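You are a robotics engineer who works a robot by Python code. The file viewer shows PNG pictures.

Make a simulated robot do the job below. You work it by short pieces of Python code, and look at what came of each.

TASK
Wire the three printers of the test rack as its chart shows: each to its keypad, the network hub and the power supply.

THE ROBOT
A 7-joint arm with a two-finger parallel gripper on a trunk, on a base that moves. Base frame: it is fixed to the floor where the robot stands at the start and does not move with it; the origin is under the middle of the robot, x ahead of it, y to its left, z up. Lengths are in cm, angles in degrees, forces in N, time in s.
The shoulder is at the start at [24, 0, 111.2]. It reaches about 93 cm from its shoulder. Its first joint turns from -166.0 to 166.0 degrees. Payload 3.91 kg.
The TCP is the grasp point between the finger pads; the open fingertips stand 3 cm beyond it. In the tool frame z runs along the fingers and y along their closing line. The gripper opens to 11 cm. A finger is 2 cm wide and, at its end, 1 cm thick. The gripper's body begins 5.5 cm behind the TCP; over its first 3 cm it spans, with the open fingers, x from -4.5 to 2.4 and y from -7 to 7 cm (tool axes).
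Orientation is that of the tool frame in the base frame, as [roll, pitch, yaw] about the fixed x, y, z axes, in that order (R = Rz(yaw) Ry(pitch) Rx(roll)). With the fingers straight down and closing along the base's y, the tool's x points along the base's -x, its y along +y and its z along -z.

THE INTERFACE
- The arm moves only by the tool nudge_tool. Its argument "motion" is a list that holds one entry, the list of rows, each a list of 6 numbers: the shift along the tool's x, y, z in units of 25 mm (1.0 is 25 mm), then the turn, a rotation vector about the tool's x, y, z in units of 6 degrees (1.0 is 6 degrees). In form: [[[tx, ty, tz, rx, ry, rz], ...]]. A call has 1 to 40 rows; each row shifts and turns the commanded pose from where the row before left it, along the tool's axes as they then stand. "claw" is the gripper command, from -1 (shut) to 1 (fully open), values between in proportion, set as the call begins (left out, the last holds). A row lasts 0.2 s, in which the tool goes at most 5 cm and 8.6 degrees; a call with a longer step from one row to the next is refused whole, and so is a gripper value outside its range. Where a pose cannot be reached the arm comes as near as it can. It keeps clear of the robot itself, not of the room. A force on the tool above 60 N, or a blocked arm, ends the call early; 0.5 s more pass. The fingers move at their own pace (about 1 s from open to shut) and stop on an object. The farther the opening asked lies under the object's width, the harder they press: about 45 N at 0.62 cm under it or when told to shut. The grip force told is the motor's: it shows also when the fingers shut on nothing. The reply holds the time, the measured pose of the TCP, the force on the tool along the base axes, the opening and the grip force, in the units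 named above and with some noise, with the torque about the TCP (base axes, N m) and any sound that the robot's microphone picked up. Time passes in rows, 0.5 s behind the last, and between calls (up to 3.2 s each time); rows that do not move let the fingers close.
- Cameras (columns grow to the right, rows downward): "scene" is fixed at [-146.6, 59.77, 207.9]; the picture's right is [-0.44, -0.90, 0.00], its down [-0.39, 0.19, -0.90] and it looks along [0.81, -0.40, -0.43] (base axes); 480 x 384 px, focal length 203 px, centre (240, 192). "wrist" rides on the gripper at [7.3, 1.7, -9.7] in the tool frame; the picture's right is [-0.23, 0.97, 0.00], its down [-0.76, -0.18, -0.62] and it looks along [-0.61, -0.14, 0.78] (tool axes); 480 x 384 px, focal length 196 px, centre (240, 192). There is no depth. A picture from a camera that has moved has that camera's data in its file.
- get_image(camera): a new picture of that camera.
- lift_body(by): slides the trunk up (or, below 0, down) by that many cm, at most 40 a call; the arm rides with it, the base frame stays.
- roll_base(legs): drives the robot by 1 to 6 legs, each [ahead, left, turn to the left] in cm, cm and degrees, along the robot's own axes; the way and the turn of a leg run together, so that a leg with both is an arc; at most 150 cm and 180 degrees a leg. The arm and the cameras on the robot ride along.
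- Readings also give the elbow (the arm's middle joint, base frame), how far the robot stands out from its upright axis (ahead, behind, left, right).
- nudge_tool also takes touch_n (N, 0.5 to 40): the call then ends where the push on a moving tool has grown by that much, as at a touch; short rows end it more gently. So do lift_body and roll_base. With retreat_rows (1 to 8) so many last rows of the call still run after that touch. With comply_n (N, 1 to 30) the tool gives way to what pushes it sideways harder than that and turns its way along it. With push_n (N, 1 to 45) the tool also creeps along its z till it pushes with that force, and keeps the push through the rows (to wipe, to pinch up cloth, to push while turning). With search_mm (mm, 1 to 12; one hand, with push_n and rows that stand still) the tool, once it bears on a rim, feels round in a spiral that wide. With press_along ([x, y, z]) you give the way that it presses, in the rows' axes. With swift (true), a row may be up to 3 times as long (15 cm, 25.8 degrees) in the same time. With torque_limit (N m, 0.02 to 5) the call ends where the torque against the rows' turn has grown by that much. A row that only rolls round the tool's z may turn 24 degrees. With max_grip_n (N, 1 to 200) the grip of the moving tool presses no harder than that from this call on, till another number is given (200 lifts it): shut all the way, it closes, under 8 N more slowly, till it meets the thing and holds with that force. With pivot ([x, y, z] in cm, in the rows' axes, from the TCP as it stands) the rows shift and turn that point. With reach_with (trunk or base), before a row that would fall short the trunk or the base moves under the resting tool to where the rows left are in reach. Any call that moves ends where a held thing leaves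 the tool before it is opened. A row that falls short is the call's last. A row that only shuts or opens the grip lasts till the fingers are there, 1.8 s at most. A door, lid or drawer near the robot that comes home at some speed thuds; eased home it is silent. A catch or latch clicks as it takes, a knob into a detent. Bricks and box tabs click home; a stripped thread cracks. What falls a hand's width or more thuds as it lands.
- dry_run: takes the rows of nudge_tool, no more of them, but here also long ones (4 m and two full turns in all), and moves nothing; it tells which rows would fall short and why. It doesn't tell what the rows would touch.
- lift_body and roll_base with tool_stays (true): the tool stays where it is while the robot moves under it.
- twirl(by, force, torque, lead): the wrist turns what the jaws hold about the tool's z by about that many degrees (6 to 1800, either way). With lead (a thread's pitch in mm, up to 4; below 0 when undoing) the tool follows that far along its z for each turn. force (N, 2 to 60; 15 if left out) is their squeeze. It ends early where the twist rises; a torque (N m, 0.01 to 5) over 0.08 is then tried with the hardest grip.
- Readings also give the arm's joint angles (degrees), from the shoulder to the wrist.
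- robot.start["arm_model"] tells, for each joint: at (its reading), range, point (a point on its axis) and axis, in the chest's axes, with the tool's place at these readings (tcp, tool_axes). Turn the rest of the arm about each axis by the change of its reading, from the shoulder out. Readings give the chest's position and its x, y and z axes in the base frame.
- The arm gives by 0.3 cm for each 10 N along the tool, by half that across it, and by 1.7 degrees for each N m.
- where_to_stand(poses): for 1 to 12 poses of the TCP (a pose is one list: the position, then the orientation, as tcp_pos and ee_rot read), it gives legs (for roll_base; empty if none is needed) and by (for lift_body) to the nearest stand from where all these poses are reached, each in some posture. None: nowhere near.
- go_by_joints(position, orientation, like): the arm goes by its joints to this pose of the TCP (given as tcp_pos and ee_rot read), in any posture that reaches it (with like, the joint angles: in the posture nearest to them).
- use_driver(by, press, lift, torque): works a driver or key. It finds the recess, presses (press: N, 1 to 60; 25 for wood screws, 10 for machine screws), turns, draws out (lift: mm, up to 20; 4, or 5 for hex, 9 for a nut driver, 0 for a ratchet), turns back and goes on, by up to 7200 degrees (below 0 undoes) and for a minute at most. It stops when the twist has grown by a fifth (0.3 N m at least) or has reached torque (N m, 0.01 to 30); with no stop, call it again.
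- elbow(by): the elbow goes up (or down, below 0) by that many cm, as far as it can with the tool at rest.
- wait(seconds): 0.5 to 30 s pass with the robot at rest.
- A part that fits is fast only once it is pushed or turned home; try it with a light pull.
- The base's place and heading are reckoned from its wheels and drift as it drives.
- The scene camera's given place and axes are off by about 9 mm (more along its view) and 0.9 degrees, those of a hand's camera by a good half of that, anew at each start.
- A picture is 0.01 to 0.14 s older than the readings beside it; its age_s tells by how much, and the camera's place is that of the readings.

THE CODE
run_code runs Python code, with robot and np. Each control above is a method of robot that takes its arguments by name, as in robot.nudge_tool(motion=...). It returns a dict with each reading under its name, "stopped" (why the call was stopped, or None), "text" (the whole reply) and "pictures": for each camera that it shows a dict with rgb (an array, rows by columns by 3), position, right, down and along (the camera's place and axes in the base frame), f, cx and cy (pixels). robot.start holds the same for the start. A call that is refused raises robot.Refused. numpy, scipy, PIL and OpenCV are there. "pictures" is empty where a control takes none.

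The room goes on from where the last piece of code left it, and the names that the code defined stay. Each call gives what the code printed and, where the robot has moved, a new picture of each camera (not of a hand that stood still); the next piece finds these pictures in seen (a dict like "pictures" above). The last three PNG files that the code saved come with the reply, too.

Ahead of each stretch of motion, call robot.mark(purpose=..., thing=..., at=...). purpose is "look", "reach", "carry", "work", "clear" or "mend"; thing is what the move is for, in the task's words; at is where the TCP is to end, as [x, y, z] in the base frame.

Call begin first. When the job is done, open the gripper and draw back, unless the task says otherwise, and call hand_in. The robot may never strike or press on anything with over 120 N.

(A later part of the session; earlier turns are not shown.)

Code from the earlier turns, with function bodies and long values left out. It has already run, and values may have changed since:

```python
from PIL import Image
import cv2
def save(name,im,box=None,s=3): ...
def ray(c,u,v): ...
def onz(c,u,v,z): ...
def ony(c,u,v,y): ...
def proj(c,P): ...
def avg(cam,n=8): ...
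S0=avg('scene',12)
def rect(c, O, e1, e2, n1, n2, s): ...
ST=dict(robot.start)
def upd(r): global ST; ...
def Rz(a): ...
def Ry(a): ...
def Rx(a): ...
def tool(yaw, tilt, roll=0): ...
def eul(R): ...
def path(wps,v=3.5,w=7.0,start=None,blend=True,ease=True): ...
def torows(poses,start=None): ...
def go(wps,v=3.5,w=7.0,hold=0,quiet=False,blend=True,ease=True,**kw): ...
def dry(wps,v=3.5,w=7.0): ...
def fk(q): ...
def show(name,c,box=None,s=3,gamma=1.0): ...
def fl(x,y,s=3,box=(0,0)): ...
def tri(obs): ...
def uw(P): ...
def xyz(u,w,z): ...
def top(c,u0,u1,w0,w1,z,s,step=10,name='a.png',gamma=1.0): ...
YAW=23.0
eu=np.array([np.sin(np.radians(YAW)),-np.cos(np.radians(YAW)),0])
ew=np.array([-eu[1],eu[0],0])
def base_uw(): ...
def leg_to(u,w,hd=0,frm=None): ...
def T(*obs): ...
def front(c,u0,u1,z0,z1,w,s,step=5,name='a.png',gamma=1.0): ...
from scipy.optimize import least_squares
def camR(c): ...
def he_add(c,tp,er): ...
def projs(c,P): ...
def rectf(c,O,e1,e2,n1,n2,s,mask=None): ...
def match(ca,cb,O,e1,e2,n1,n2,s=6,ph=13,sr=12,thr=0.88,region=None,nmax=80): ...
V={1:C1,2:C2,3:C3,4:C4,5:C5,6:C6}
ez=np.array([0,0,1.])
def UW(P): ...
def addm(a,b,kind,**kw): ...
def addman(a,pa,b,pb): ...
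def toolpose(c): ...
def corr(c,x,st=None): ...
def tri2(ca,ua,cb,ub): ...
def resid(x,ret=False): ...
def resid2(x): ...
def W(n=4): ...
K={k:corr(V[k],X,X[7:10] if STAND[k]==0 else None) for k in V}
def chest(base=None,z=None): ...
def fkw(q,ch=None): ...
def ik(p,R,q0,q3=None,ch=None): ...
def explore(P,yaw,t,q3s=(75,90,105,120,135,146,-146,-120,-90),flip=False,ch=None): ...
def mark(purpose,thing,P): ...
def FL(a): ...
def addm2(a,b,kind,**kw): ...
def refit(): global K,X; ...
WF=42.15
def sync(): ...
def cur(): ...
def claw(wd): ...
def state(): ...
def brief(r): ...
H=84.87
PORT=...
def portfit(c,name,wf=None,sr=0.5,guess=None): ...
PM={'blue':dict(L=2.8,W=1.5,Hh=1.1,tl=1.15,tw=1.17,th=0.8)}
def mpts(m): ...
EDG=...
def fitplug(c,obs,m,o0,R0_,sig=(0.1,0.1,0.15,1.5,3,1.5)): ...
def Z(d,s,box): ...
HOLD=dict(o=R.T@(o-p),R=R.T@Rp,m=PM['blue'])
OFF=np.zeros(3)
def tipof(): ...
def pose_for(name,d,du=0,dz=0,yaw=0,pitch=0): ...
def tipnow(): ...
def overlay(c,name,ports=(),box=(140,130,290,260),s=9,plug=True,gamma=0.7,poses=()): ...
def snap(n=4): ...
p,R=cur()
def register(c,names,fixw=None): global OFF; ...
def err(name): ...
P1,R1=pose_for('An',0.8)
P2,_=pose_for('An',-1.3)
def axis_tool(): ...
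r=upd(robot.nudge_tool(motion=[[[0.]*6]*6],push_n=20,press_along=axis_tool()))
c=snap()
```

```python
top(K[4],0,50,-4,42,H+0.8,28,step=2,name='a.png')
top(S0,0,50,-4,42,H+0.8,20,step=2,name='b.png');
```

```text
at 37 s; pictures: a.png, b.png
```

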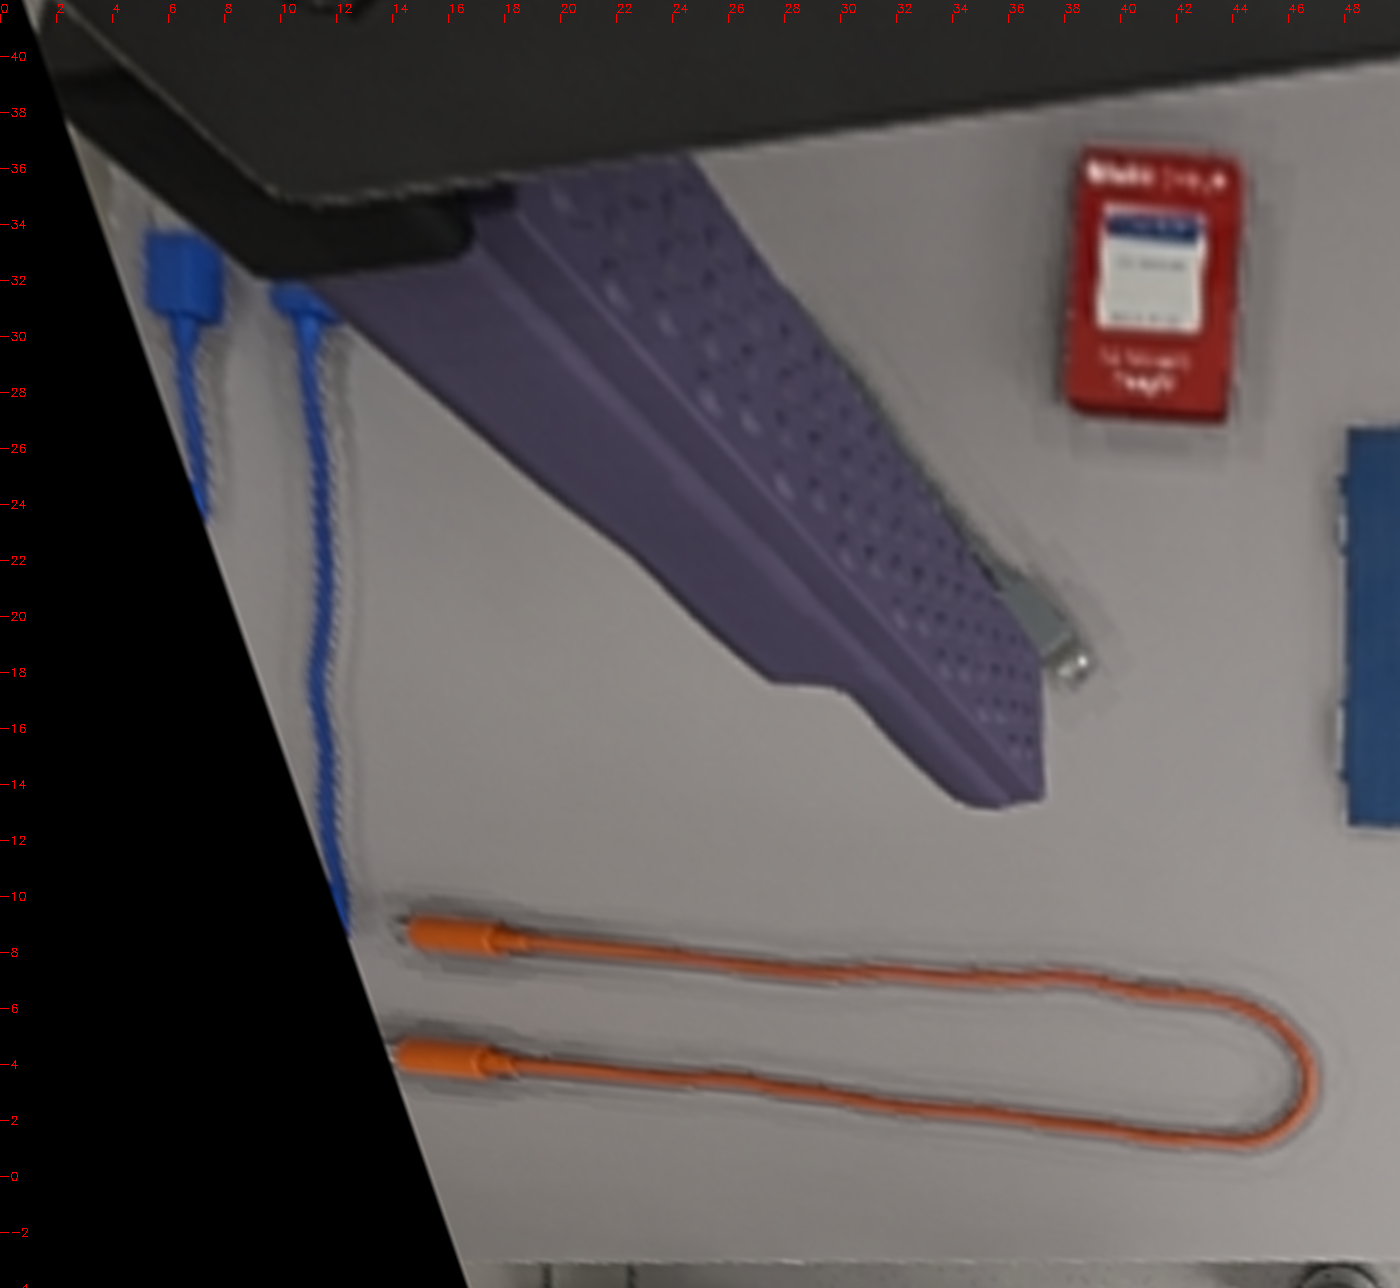

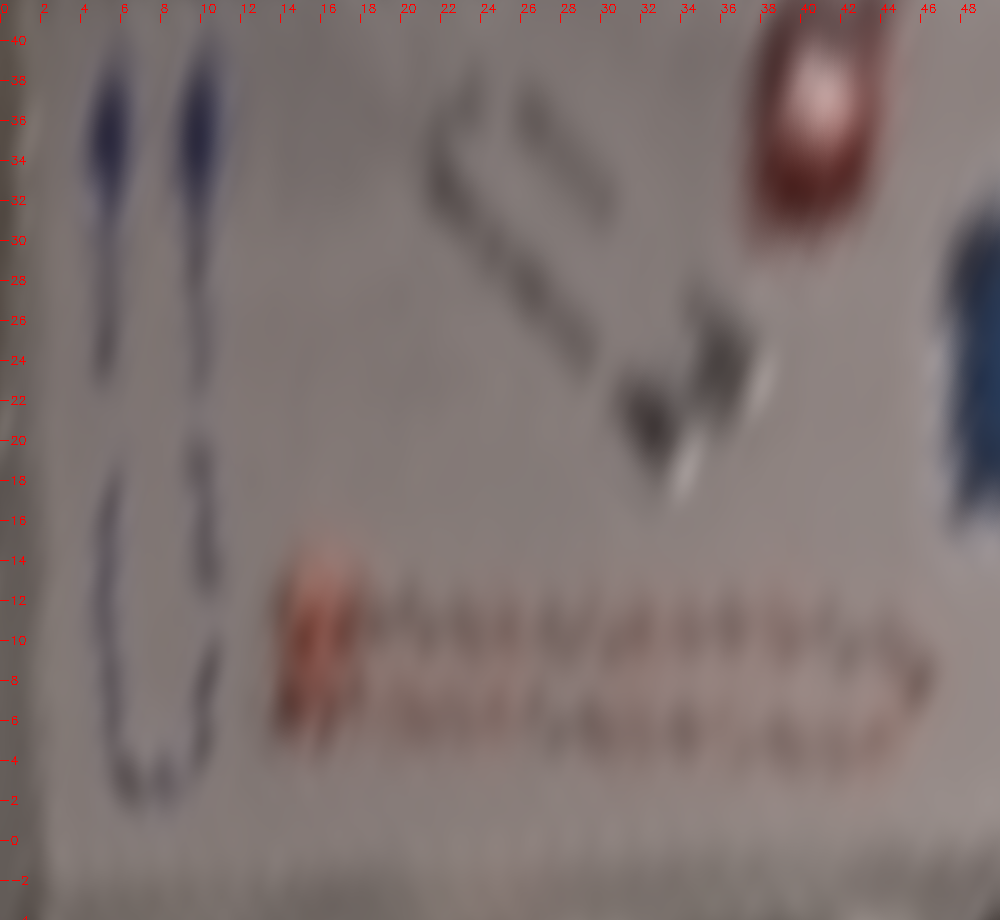

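```python
def hd(yaw): return np.cos(np.radians(yaw))*ew-np.sin(np.radians(yaw))*eu
def release(opening,back=0.3,up=3.0,rear=3.0):
    # rows: unload, let the fingers open, draw back along the fingers
    p,R=cur(); p1=p-back*ew
    return [(p1,R)]*4,(p1-rear*ew+up*ez,R)
def run(poses,**kw):
    rows=torows(poses); r=None
    while rows:
        r=upd(robot.nudge_tool(motion=[rows[:40]],**kw)); rows=rows[40:]
        if r['stopped']: break
    brief(r); return r
def drun(poses):
    if len(poses)>40: poses=[poses[i] for i in np.linspace(0,len(poses)-1,40).round().astype(int)]
    t=robot.dry_run(motion=[torows(poses)])['text']; print(t); return t.startswith('every')
def hover_pose(u,w,yaw,tilt,h=7.0,back=2.0,z0=None):
    z0=H if z0 is None else z0
    zt=z0+3*np.cos(np.radians(tilt))+abs(np.sin(np.radians(tilt)))+0.12
    return xyz(u,w,zt+h)-back*hd(yaw),tool(YAW+yaw,tilt)
pre,w1=release(2.8)
Ph,Rh=hover_pose(35.8,21,-142,30)
pa=path([w1,(xyz(22,29,100),tool(YAW-25,25)),(xyz(30,24,100),tool(YAW-85,25)),(Ph,Rh)],v=3,w=8,start=pre[-1])
if drun(pre+pa):
    mark('clear','blue network plug at printer A',w1[0]); 
    r=run(pre+pa[:2],claw=claw(2.9))
    mark('reach','grey keypad cable for printer A',xyz(35.8,21,88.1))
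    r=run(pa[2:])
    c=snap(); show('a.png',c); top(c,28,44,11,27,H+0.8,70,step=1,name='b.png')
```

```text
every row is in reach
uwz [18.19 36.72 95.36] yaw -0.17 roll 0.21 tilt 30.89 F(u,w,z) [-0.32  0.03  0.7 ] T [-0.02 -0.    0.03] grip 3.0 0.0 elbow [ 22.  -9. 120.] q [ -82  106  105   86 -108  -46    1] t 38.6
uwz [34.78 22.44 95.25] yaw -141.94 roll 0.01 tilt 29.96 F(u,w,z) [-0.95  0.08  0.3 ] T [ 0.01 -0.    0.  ] grip 3.0 0.1 elbow [ 22.  -5. 115.] q [ -76   97   93   92 -121 -104  124] t 42.9
at 43 s; pictures: scene, wrist, a.png, b.png
```

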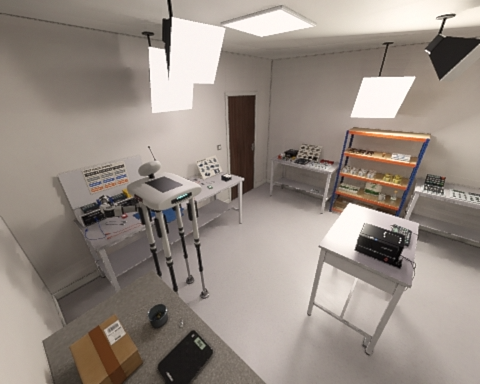

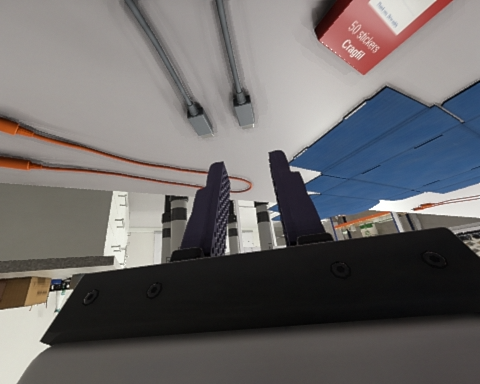

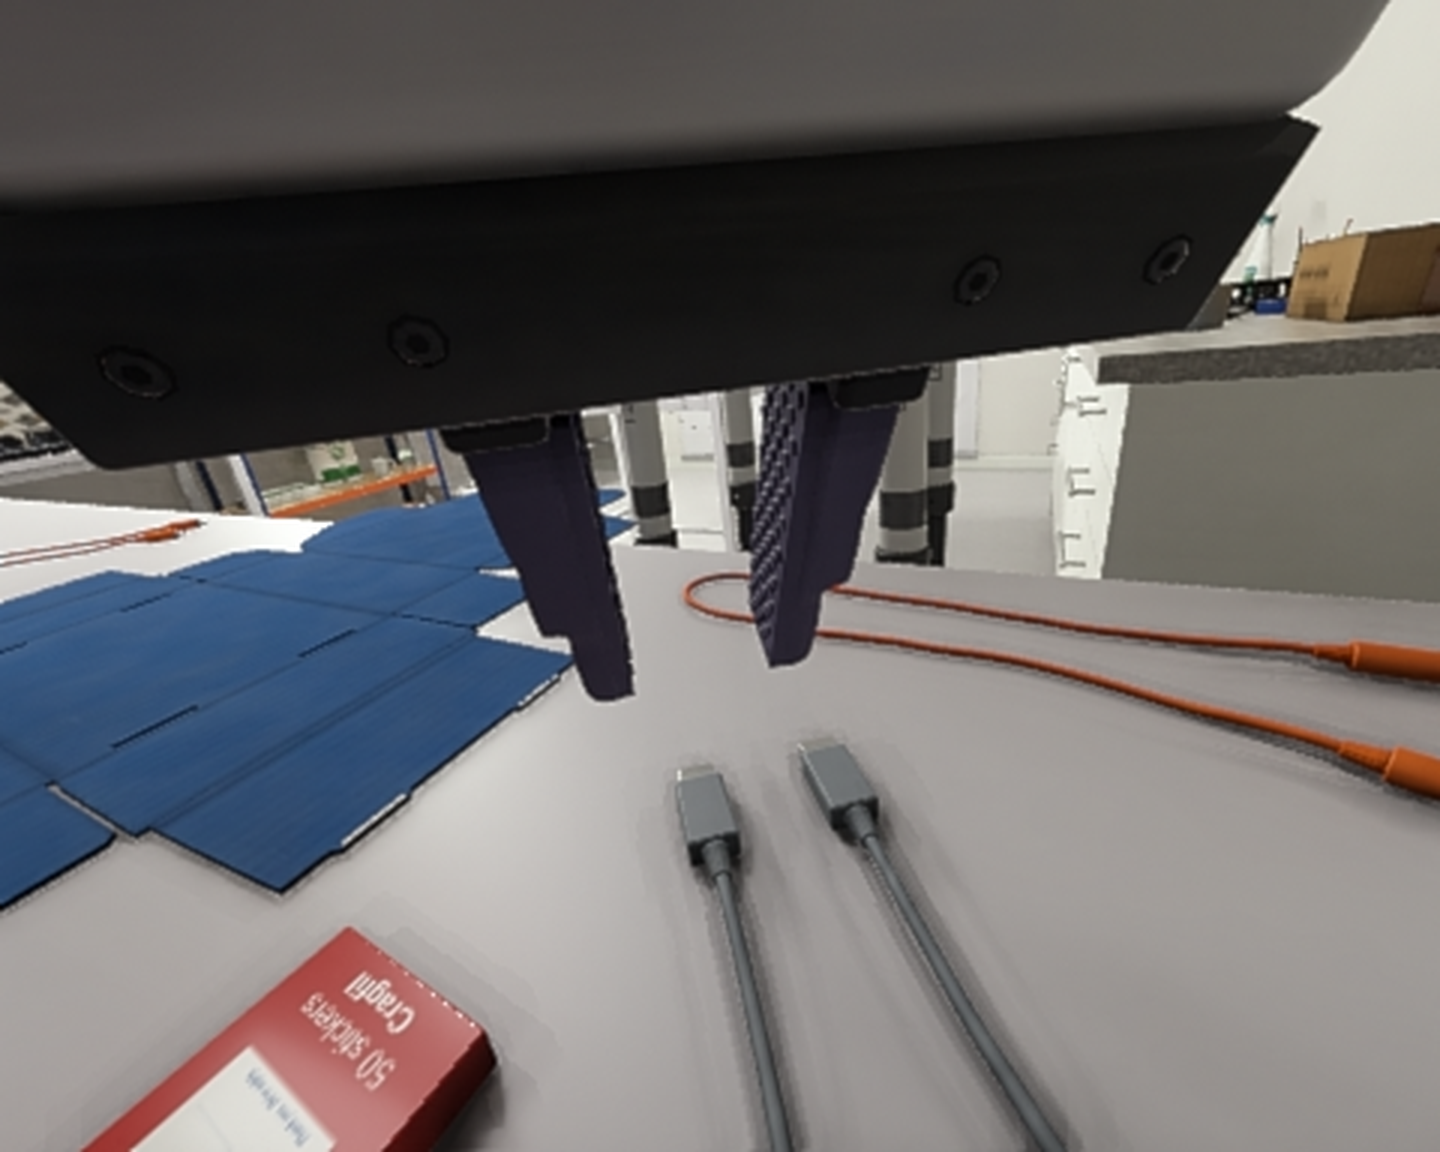

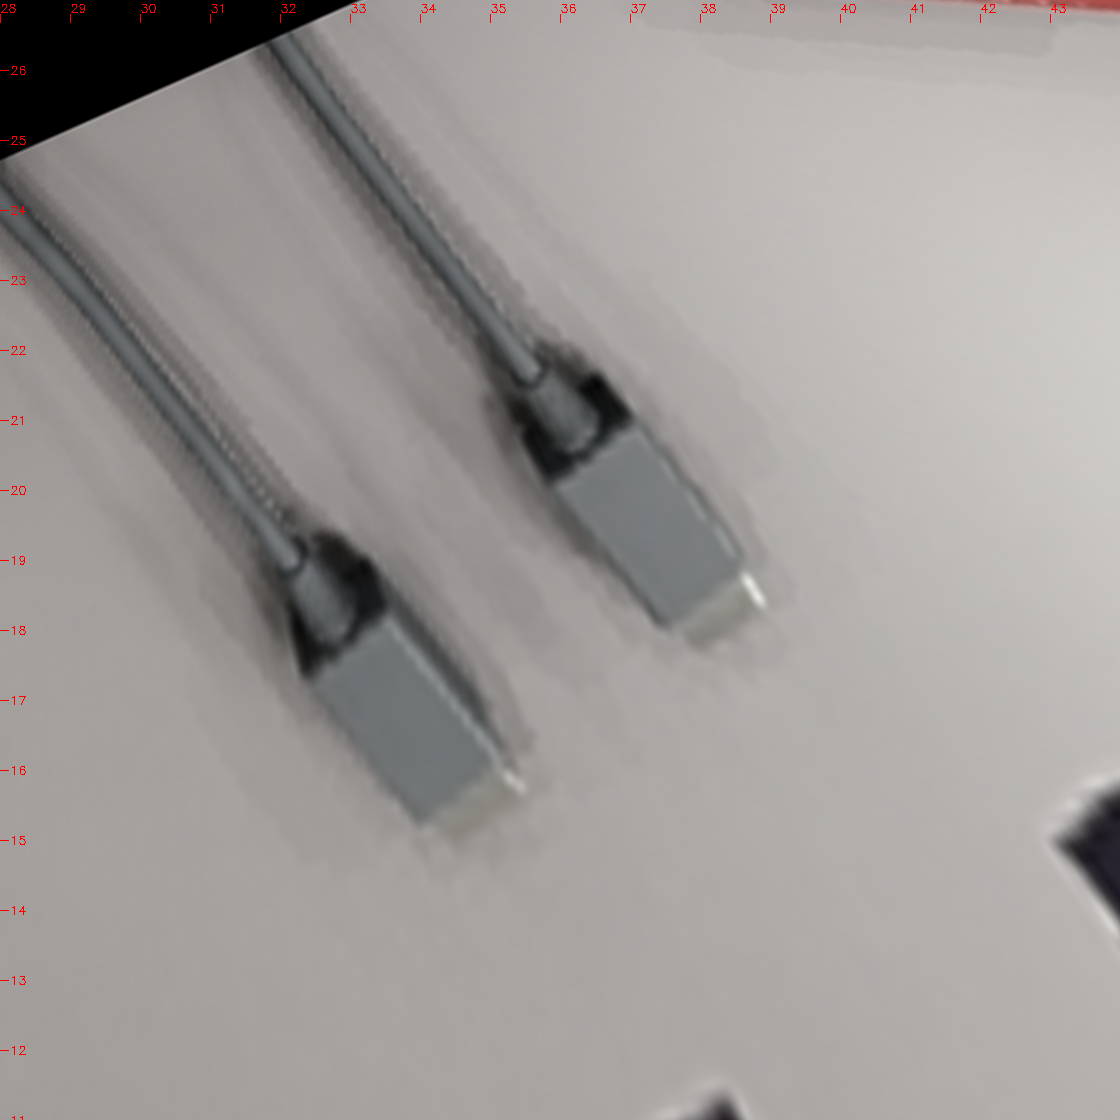

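```python
PM['grey']=dict(L=2.65,W=1.45,Hh=0.9,tl=1.15,tw=1.2,th=0.45)
def cur2():
    p,R=cur(); p2=np.array(ST['tcp_pos']); return (p+p2)/2,R
def grasp(u,w,yaw,tilt,kind,fwd=-0.15,z0=None,clr=0.13,opening=None,flip=False,v=2.2,close=True,pitch=0,roll=0):
    # (u,w): middle of the plug's rear face; fwd: TCP ahead of it
    global HOLD,G0
    z0=H if z0 is None else z0; t=np.radians(tilt)
    Pg=xyz(u,w,z0+3*np.cos(t)+abs(np.sin(t))+clr)+fwd*hd(yaw); Rg=tool(YAW+yaw,tilt,roll)@(Rz(180) if flip else np.eye(3))
    st=cur2(); pa=path([(Pg+2.5*ez,Rg),(Pg,Rg)],v=v,start=st)
    kw={} if opening is None else dict(claw=claw(opening))
    r=upd(robot.nudge_tool(motion=[torows(pa,st)],**kw)); brief(r)
    G0=(xyz(u,w,z0+PM[kind]['Hh']/2),Rz(YAW+yaw)@Ry(pitch)@Rx(roll),kind)
    c0=snap(2)
    if close and not r['stopped']: return shut()
    return c0
def shut():
    global HOLD
    r=upd(robot.nudge_tool(motion=[[[0.]*6]],claw=-1)); brief(r)
    c=snap(); p,R=cur(); HOLD=dict(o=R.T@(G0[0]-p),R=R.T@G0[1],m=PM[G0[2]]); print('hold',HOLD['o'])
    return c
mark('reach','grey keypad cable for printer A',xyz(36.3,20.7,88.1))
c=grasp(36.42,20.6,-142.2,30,'grey')
overlay(c,'a.png',box=(195,175,275,255),s=13)
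```

```text
uwz [36.52 20.71 88.12] yaw -142.57 roll -0.02 tilt 30.09 F(u,w,z) [1.86 0.3  2.3 ] T [-0.01 -0.03  0.01] grip 3.0 0.3 elbow [ 22.  -6. 111.] q [ -77   91   99   97 -115  -98  123] t 44.3
uwz [36.51 20.7  88.12] yaw -142.56 roll -0.01 tilt 30.06 F(u,w,z) [-1.24  1.18  0.4 ] T [0.01 0.02 0.  ] grip 1.49 44.8 elbow [ 22.  -6. 111.] q [ -77   91   99   97 -115  -98  123] t 45.1
   > mean force: [0.15, -0.34, 1.08]
hold [ 1.38 -0.13  2.44]
at 45 s; pictures: scene, wrist, a.png
```

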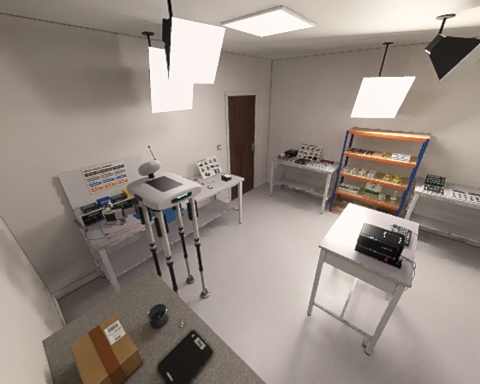

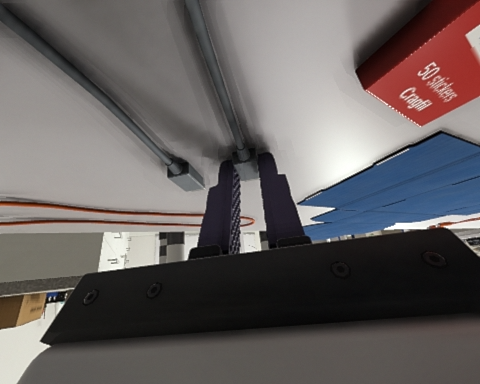

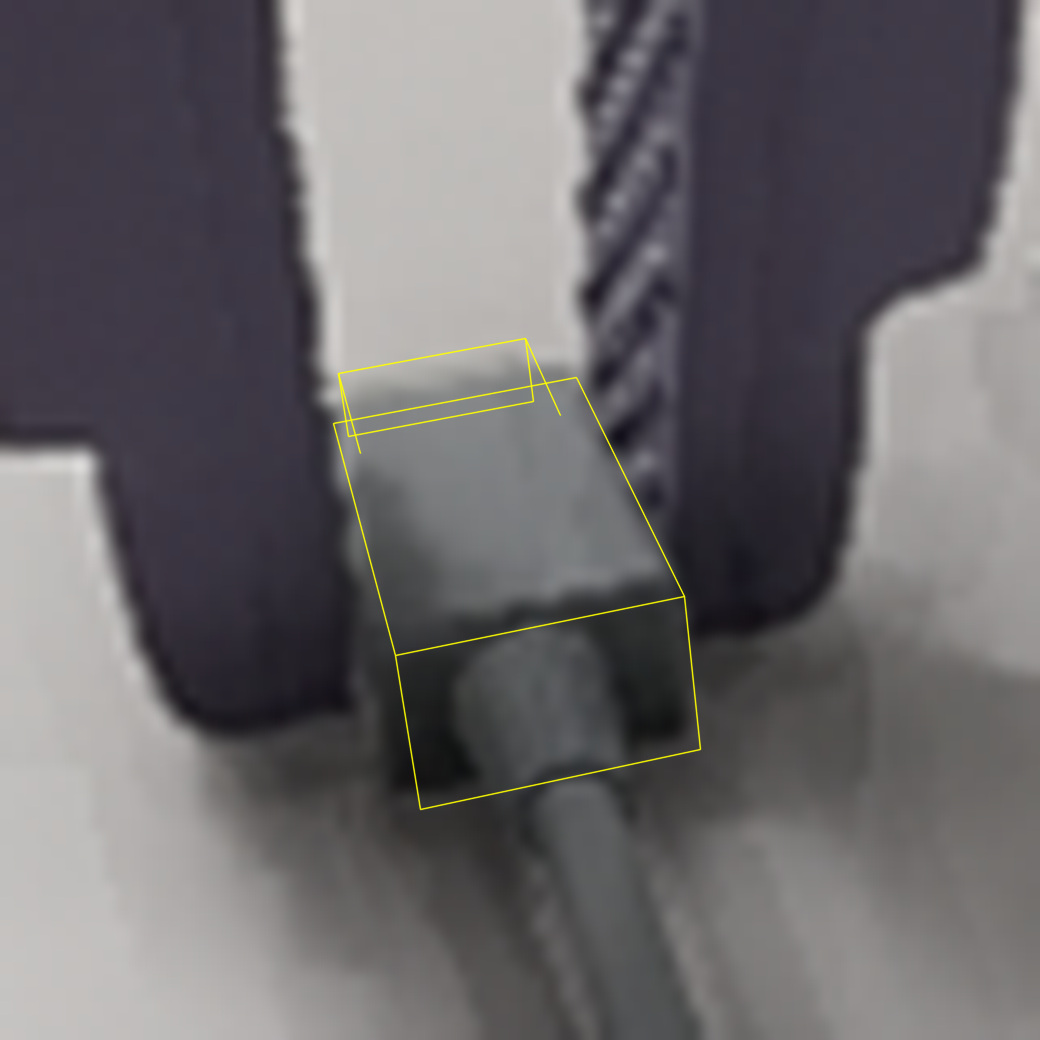

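```python
PM['grey'].update(W=1.5)
c=K[len(V)]; p,R=cur()
o,Rp=fitplug(c,Z(dict(TRL=(372,635),TRR=(675,573),BRL=(397,795),BRR=(692,735),TFR=(572,365)),13,(195,175)),PM['grey'],p+R@HOLD['o'],R@HOLD['R'],sig=(0.1,0.15,0.15,0.7,1.5,0.7))
HOLD.update(o=R.T@(o-p),R=R.T@Rp)
P1,R1=pose_for('Ak',2.0)
pa=path([(p+3*ez,R),(xyz(34,24,97),tool(YAW-105,30)),(xyz(25,28,98),tool(YAW-50,30)),(xyz(14,32,96),tool(YAW-5,30)),(P1-1.0*ew,R1),(P1,R1)],v=2.8,w=8)
if drun(pa):
    mark('carry','grey keypad plug to printer A KEYPAD',pose_for('Ak',-1.15)[0])
    r=run(pa); c=snap(); register(c,['Ap','Bk']); print(err('Ak')); overlay(c,'a.png',['Ak','Ap'],box=(185,150,285,250),s=11); show('b.png',c)
```

```text
fit d(f,l,v,roll,pitch-down,yaw) [-0.    0.06  0.12  0.07  0.65 -0.19] res px [-0.1 -0.1  0.1 -0.3 -0.2  0.1  0.1  0.2  0.1  0. ]
every row is in reach
uwz [11.7  36.14 92.6 ] yaw 0.02 roll -0.01 tilt 31.00 F(u,w,z) [ 0.38 -0.38 -0.4 ] T [-0.04  0.01  0.  ] grip 1.49 44.7 elbow [ 22.  -8. 119.] q [ -80  104  111   74 -118  -45   16] t 50.0
  weak Bk [40.09 89.92  0.49]
OFF [ 0.   -0.06  0.06] res px [0. 0.] ['Ap']
[-0.34 -2.08 -0.01]
at 50 s; pictures: scene, wrist, a.png, b.png
```

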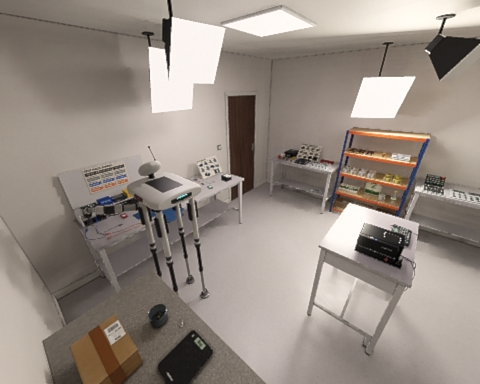

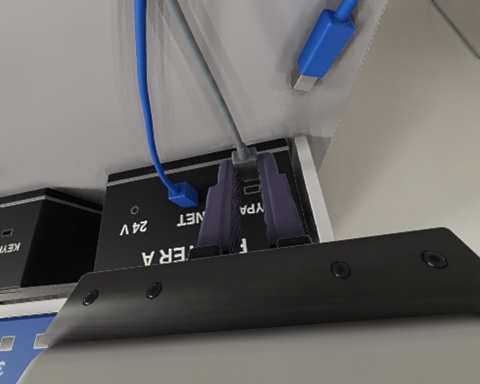

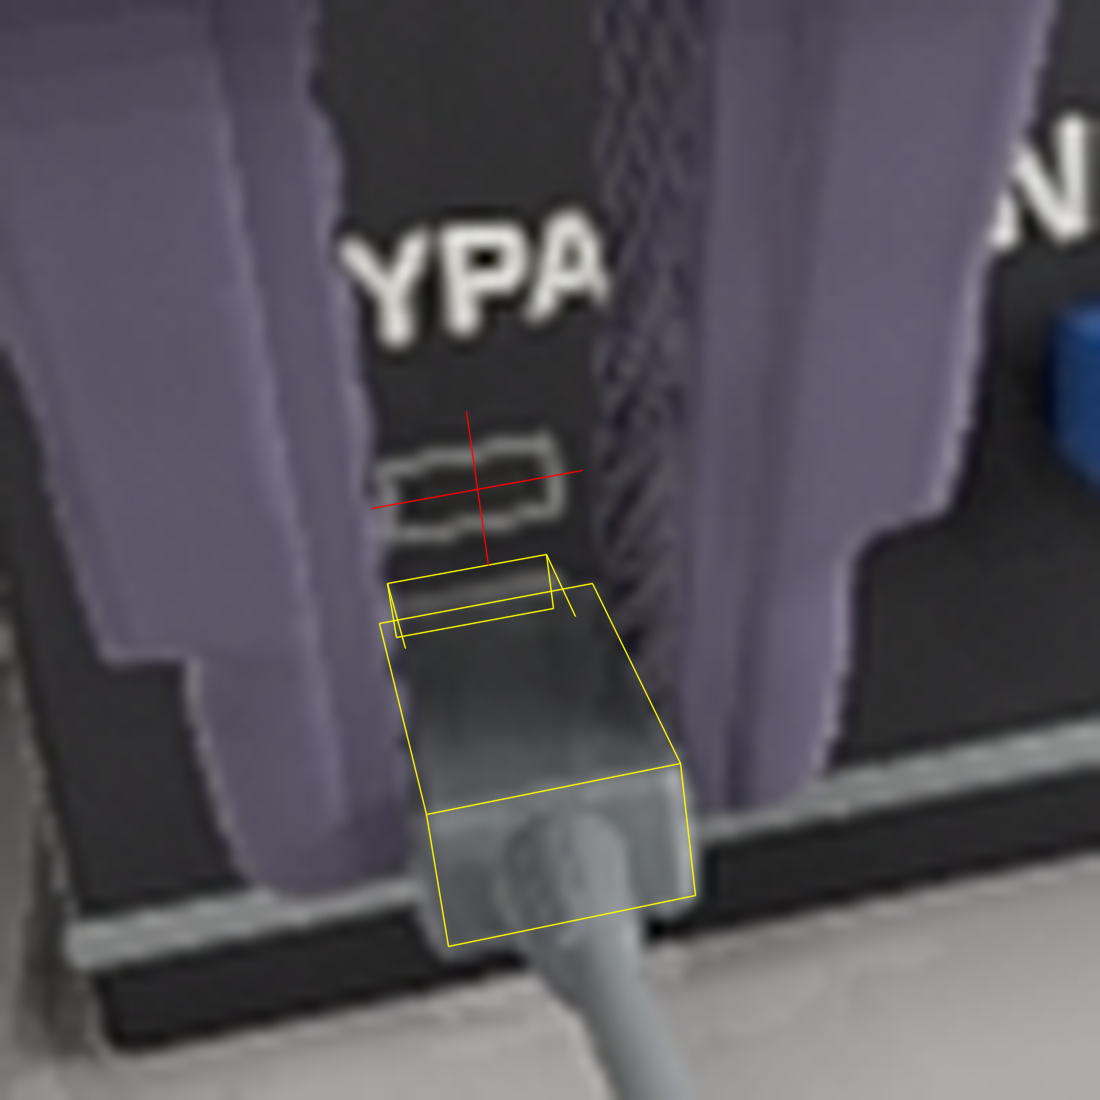

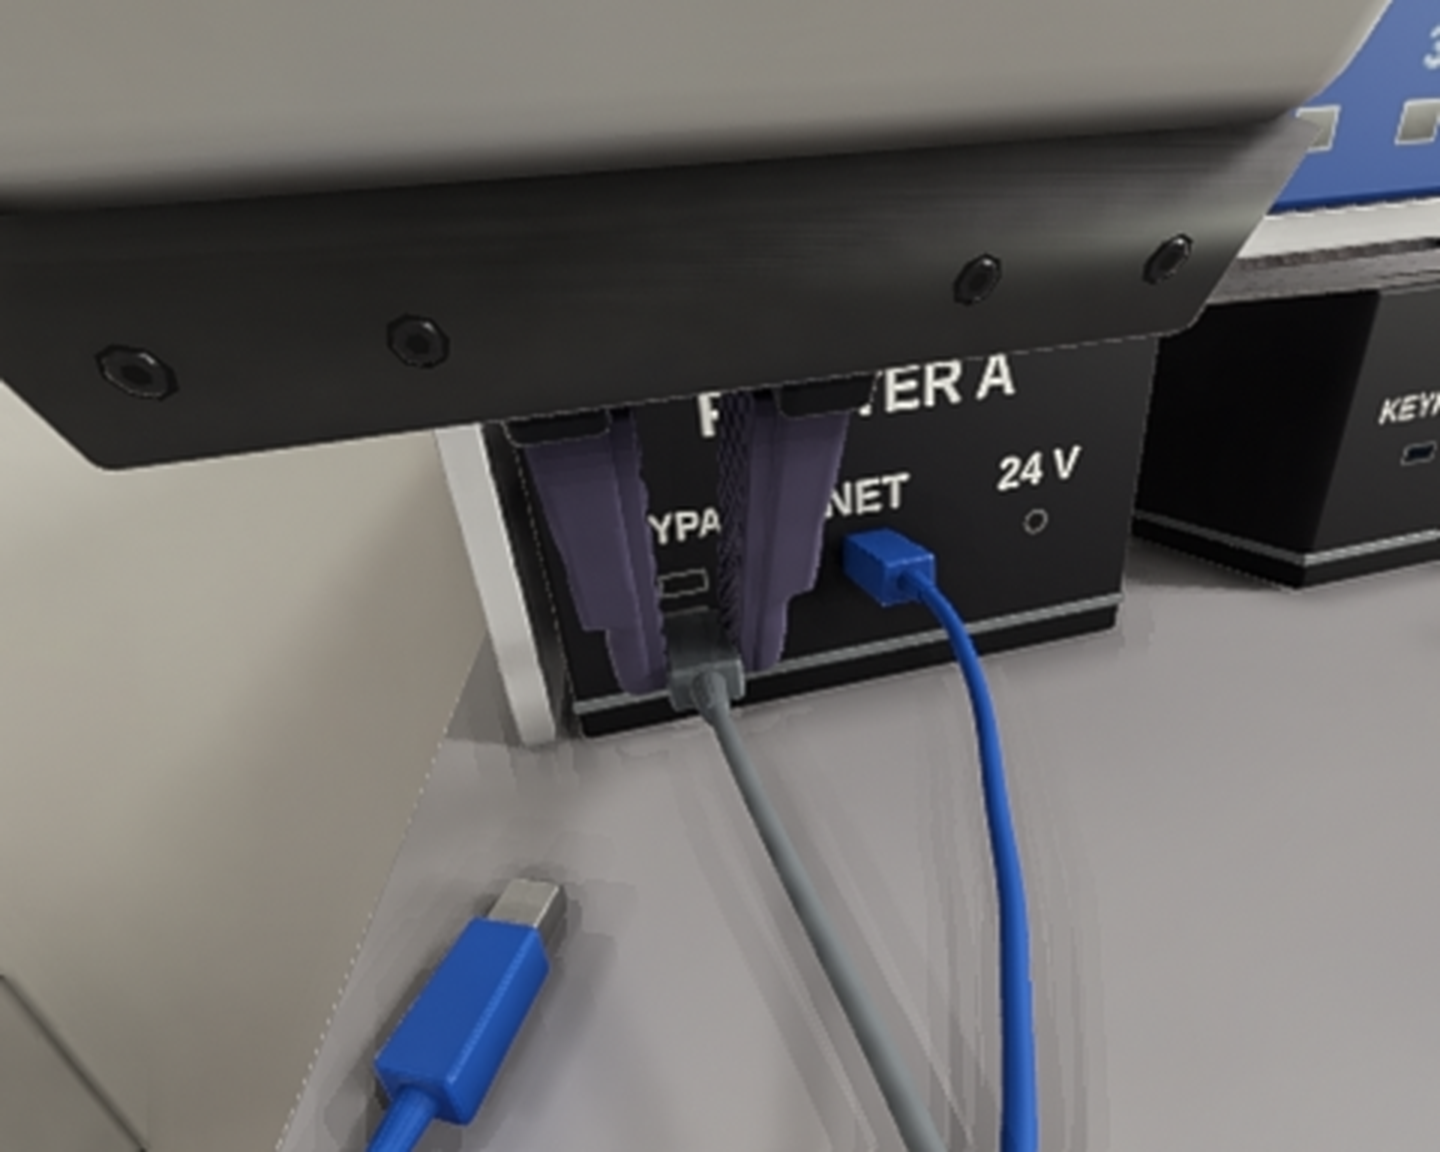

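```python
show('a.png',c,(270,165,330,215),18,gamma=0.7)
top(c,3,12,27,38,H+1.1,80,step=1,name='b.png');
print(portfit(c,'Ak'),portfit(c,'Ap'),portfit(c,'Bk',sr=0.3))
```

```text
[12.35 89.92  0.58] [24.15 89.91  0.96] [40.18 89.9   0.5 ]
at 50 s; pictures: a.png, b.png
```

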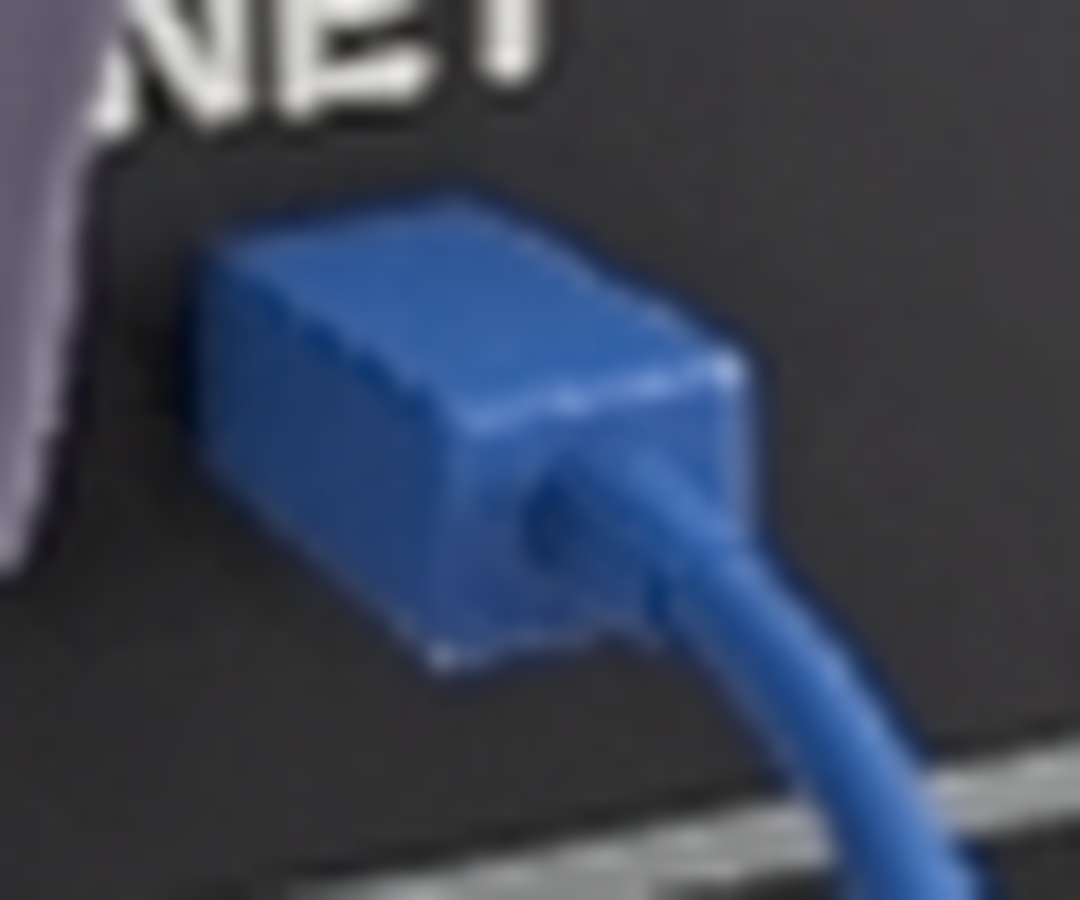

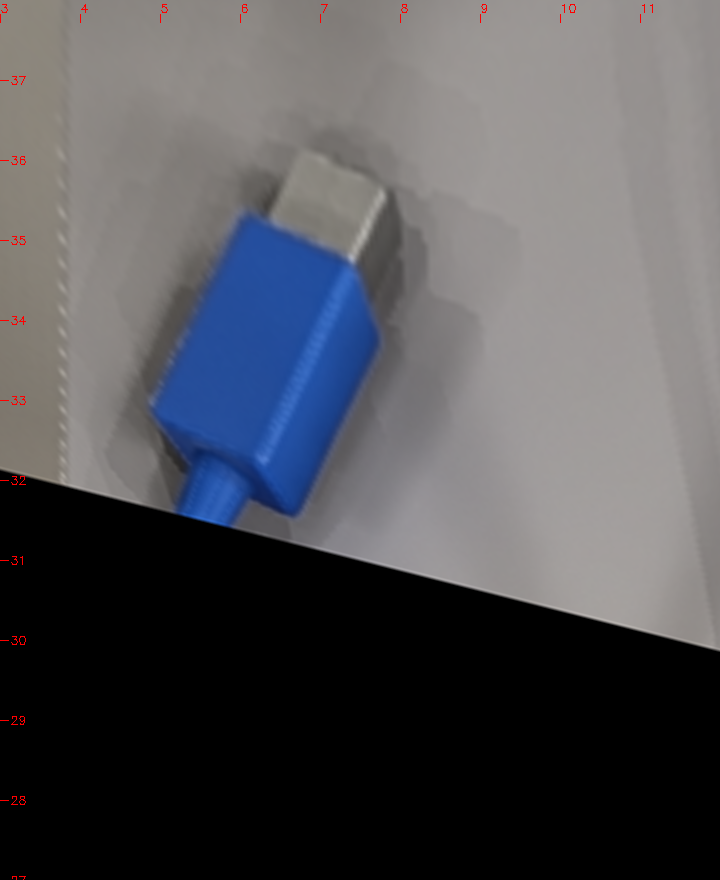

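```python
PM['blue'].update(L=2.7,tl=1.0); PM['grey'].update(L=2.65,tl=0.95)
o,Rp=fitplug(c,Z(dict(TFL=(200,245),TFR=(470,195),TRL=(445,420),TRR=(752,360),BRL=(440,678),BFL=(197,465)),18,(270,165)),PM['blue'],xyz(18.08,42.09-2.7,89.93),Rz(YAW),sig=(1,0.03,0.03,0.5,0.5,0.5)); print(uw(o))
p,R=cur()
o,Rp=fitplug(c,Z(dict(TRR=(682,768),BRL=(445,957),BRR=(695,905),TRL=(422,820),tTR=(557,570)),11,(185,150)),PM['grey'],p+R@HOLD['o'],R@HOLD['R'],sig=(0.1,0.15,0.15,0.7,1.5,0.7))
HOLD.update(o=R.T@(o-p),R=R.T@Rp)
def portpx(c,uv,name):
    # socket centre clicked in the picture -> OFF (u,z) at the known depth
    d=ray(c,*uv); o=c['position']; t=(xyz(0,WF+OFF[1],0)-o)@ew/(d@ew); q=uw(o+t*d); OFF[0]=q[0]-PORT[name][0]; OFF[2]=q[2]-PORT[name][1]; print('OFF',OFF)
portpx(c,fl(470,490,11,(185,150)),'Ak'); print(err('Ak'))
def advance(name,depth=1.1,dz=0,du=0,touch=5):
    P1,R1=pose_for(name,0.7,dz=dz,du=du); P2,_=pose_for(name,-depth,dz=dz,du=du)
    st=cur(); pa=path([(P1,R1)],v=0.45,ease=False,blend=False)+path([(P2,R1)],v=0.3,ease=False,blend=False,start=(P1,R1))
    r=upd(robot.nudge_tool(motion=[torows(pa)],touch_n=touch)); state(); print(r['stopped'] and r['stopped'][:40], [l for l in r['text'].split('\n') if 'heard' in l],'err',err(name)); return r
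mark('work','grey keypad plug into printer A KEYPAD',pose_for('Ak',-1.0)[0])
r=advance('Ak',dz=-0.03)
```

```text
fit d(f,l,v,roll,pitch-down,yaw) [-0.01  0.02  0.01 -0.13 -0.4   0.5 ] res px [-0.3 -0.8 -0.  -0.9  0.2 -0.4  0.5 -0.6 -0.2  1.8 -0.8  0.7]
[18.06 39.38 89.94]
fit d(f,l,v,roll,pitch-down,yaw) [-0.05  0.02 -0.02 -0.01  0.25 -0.4 ] res px [ 0.2 -0.3 -0.1  0.3  0.   0.2 -0.3 -0.1  0.3 -0.1]
OFF [-0.06 -0.06  0.07]
[-0.27 -2.33 -0.04]
uwz [12.03 38.91 92.66] yaw -0.09 roll -0.01 tilt 30.70 F(u,w,z) [ 0.51  1.96 -0.2 ] T [ 0.04 -0.02  0.  ] grip 1.49 44.9 elbow [ 22.  -6. 117.] q [ -76  102  110   69 -118  -47   16] t 52.4
stopped in row 10: the force on the tool [] err [ 0.06  0.42 -0.  ]
at 52 s; pictures: scene, wrist
```

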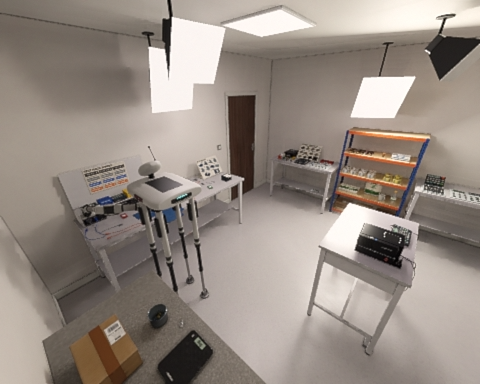

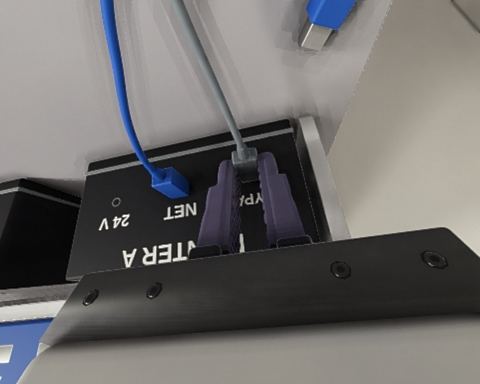

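```python
def home(name,f=20,n=6,**kw):
    r=upd(robot.nudge_tool(motion=[[[0.]*6]*n],push_n=f,press_along=axis_tool(),**kw)); brief(r); print('err',err(name)); return r
r=home('Ak')
c=snap(); register(c,['Ap'],0.02); print(err('Ak')); overlay(c,'a.png',['Ak','Ap'],box=(185,150,285,250),s=9)
```

```text
uwz [11.99 39.52 92.68] yaw 0.11 roll -0.56 tilt 29.52 F(u,w,z) [  6.74 -19.7    0.8 ] T [-0.49 -0.2  -0.1 ] grip 1.49 44.9 elbow [ 23.  -4. 117.] q [ -74  102  109   66 -118  -49   16] t 54.0
   > mean force: [-9.33, -8.2, 1.2]
   > heard: snap
err [ 0.04  0.98 -0.05]
OFF [-0.01 -0.06  0.12] res px [ 0. -0.] ['Ap']
[-0.02  0.98 -0.1 ]
at 54 s; pictures: scene, wrist, a.png
```

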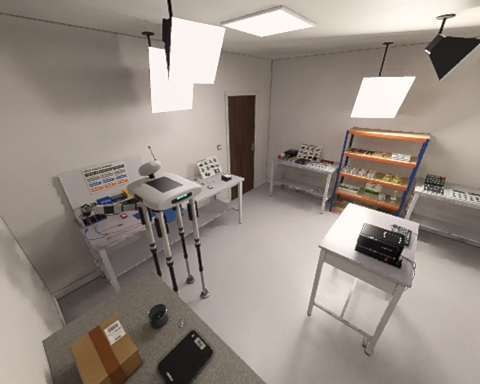

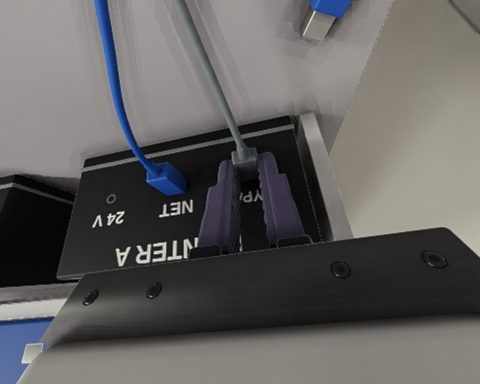

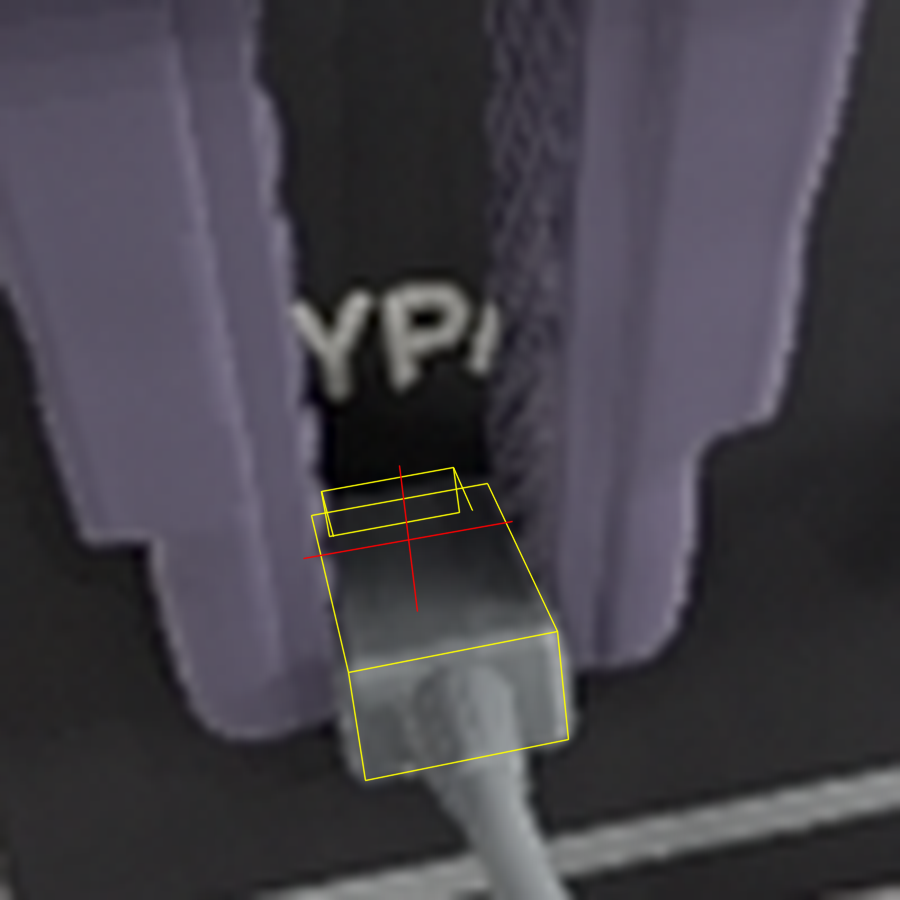

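```python
def leave(thing,wps,opening=2.9,nxt=None,at=None,v=3,w=8,up=3.0,rear=3.0,back=0.3,force=False):
    pre,w1=release(opening,back=back,up=up,rear=rear)
    pa=path([w1]+wps,v=v,w=w,start=pre[-1])
    if not drun(pre+pa) and not force: return None
    mark('clear',thing,w1[0]); r=run(pre+pa[:2],claw=claw(opening))
    if r['stopped']: return None
    mark('reach',nxt,at if at is not None else pa[-1][0]); r=run(pa[2:]); return snap()
Ph,Rh=hover_pose(17.4,8.5,85,30)
c=leave('grey keypad plug at printer A',[(xyz(15,26,100),tool(YAW+25,28)),(xyz(18,14,99),tool(YAW+65,28)),(Ph,Rh)],nxt='orange power cable for printer A',at=xyz(17.4,8.5,88.1))
if c: show('a.png',c); top(c,8,24,0,16,H+0.55,70,step=1,name='b.png')
```

```text
every row is in reach
uwz [12.09 36.37 95.47] yaw 0.87 roll -0.26 tilt 30.67 F(u,w,z) [-0.38  0.38 -0.6 ] T [-0.03  0.01 -0.06] grip 2.86 0.0 elbow [ 22.  -8. 119.] q [ -81  105  107   74 -117  -48   13] t 55.6
uwz [19.63  8.31 95.18] yaw 85.19 roll -0.29 tilt 30.19 F(u,w,z) [-0.35 -0.07  0.3 ] T [0.02 0.04 0.  ] grip 2.86 0.1 elbow [ 23. -27. 122.] q [-112  108   94  131  -71  -83 -108] t 58.5
at 59 s; pictures: scene, wrist, a.png, b.png
```

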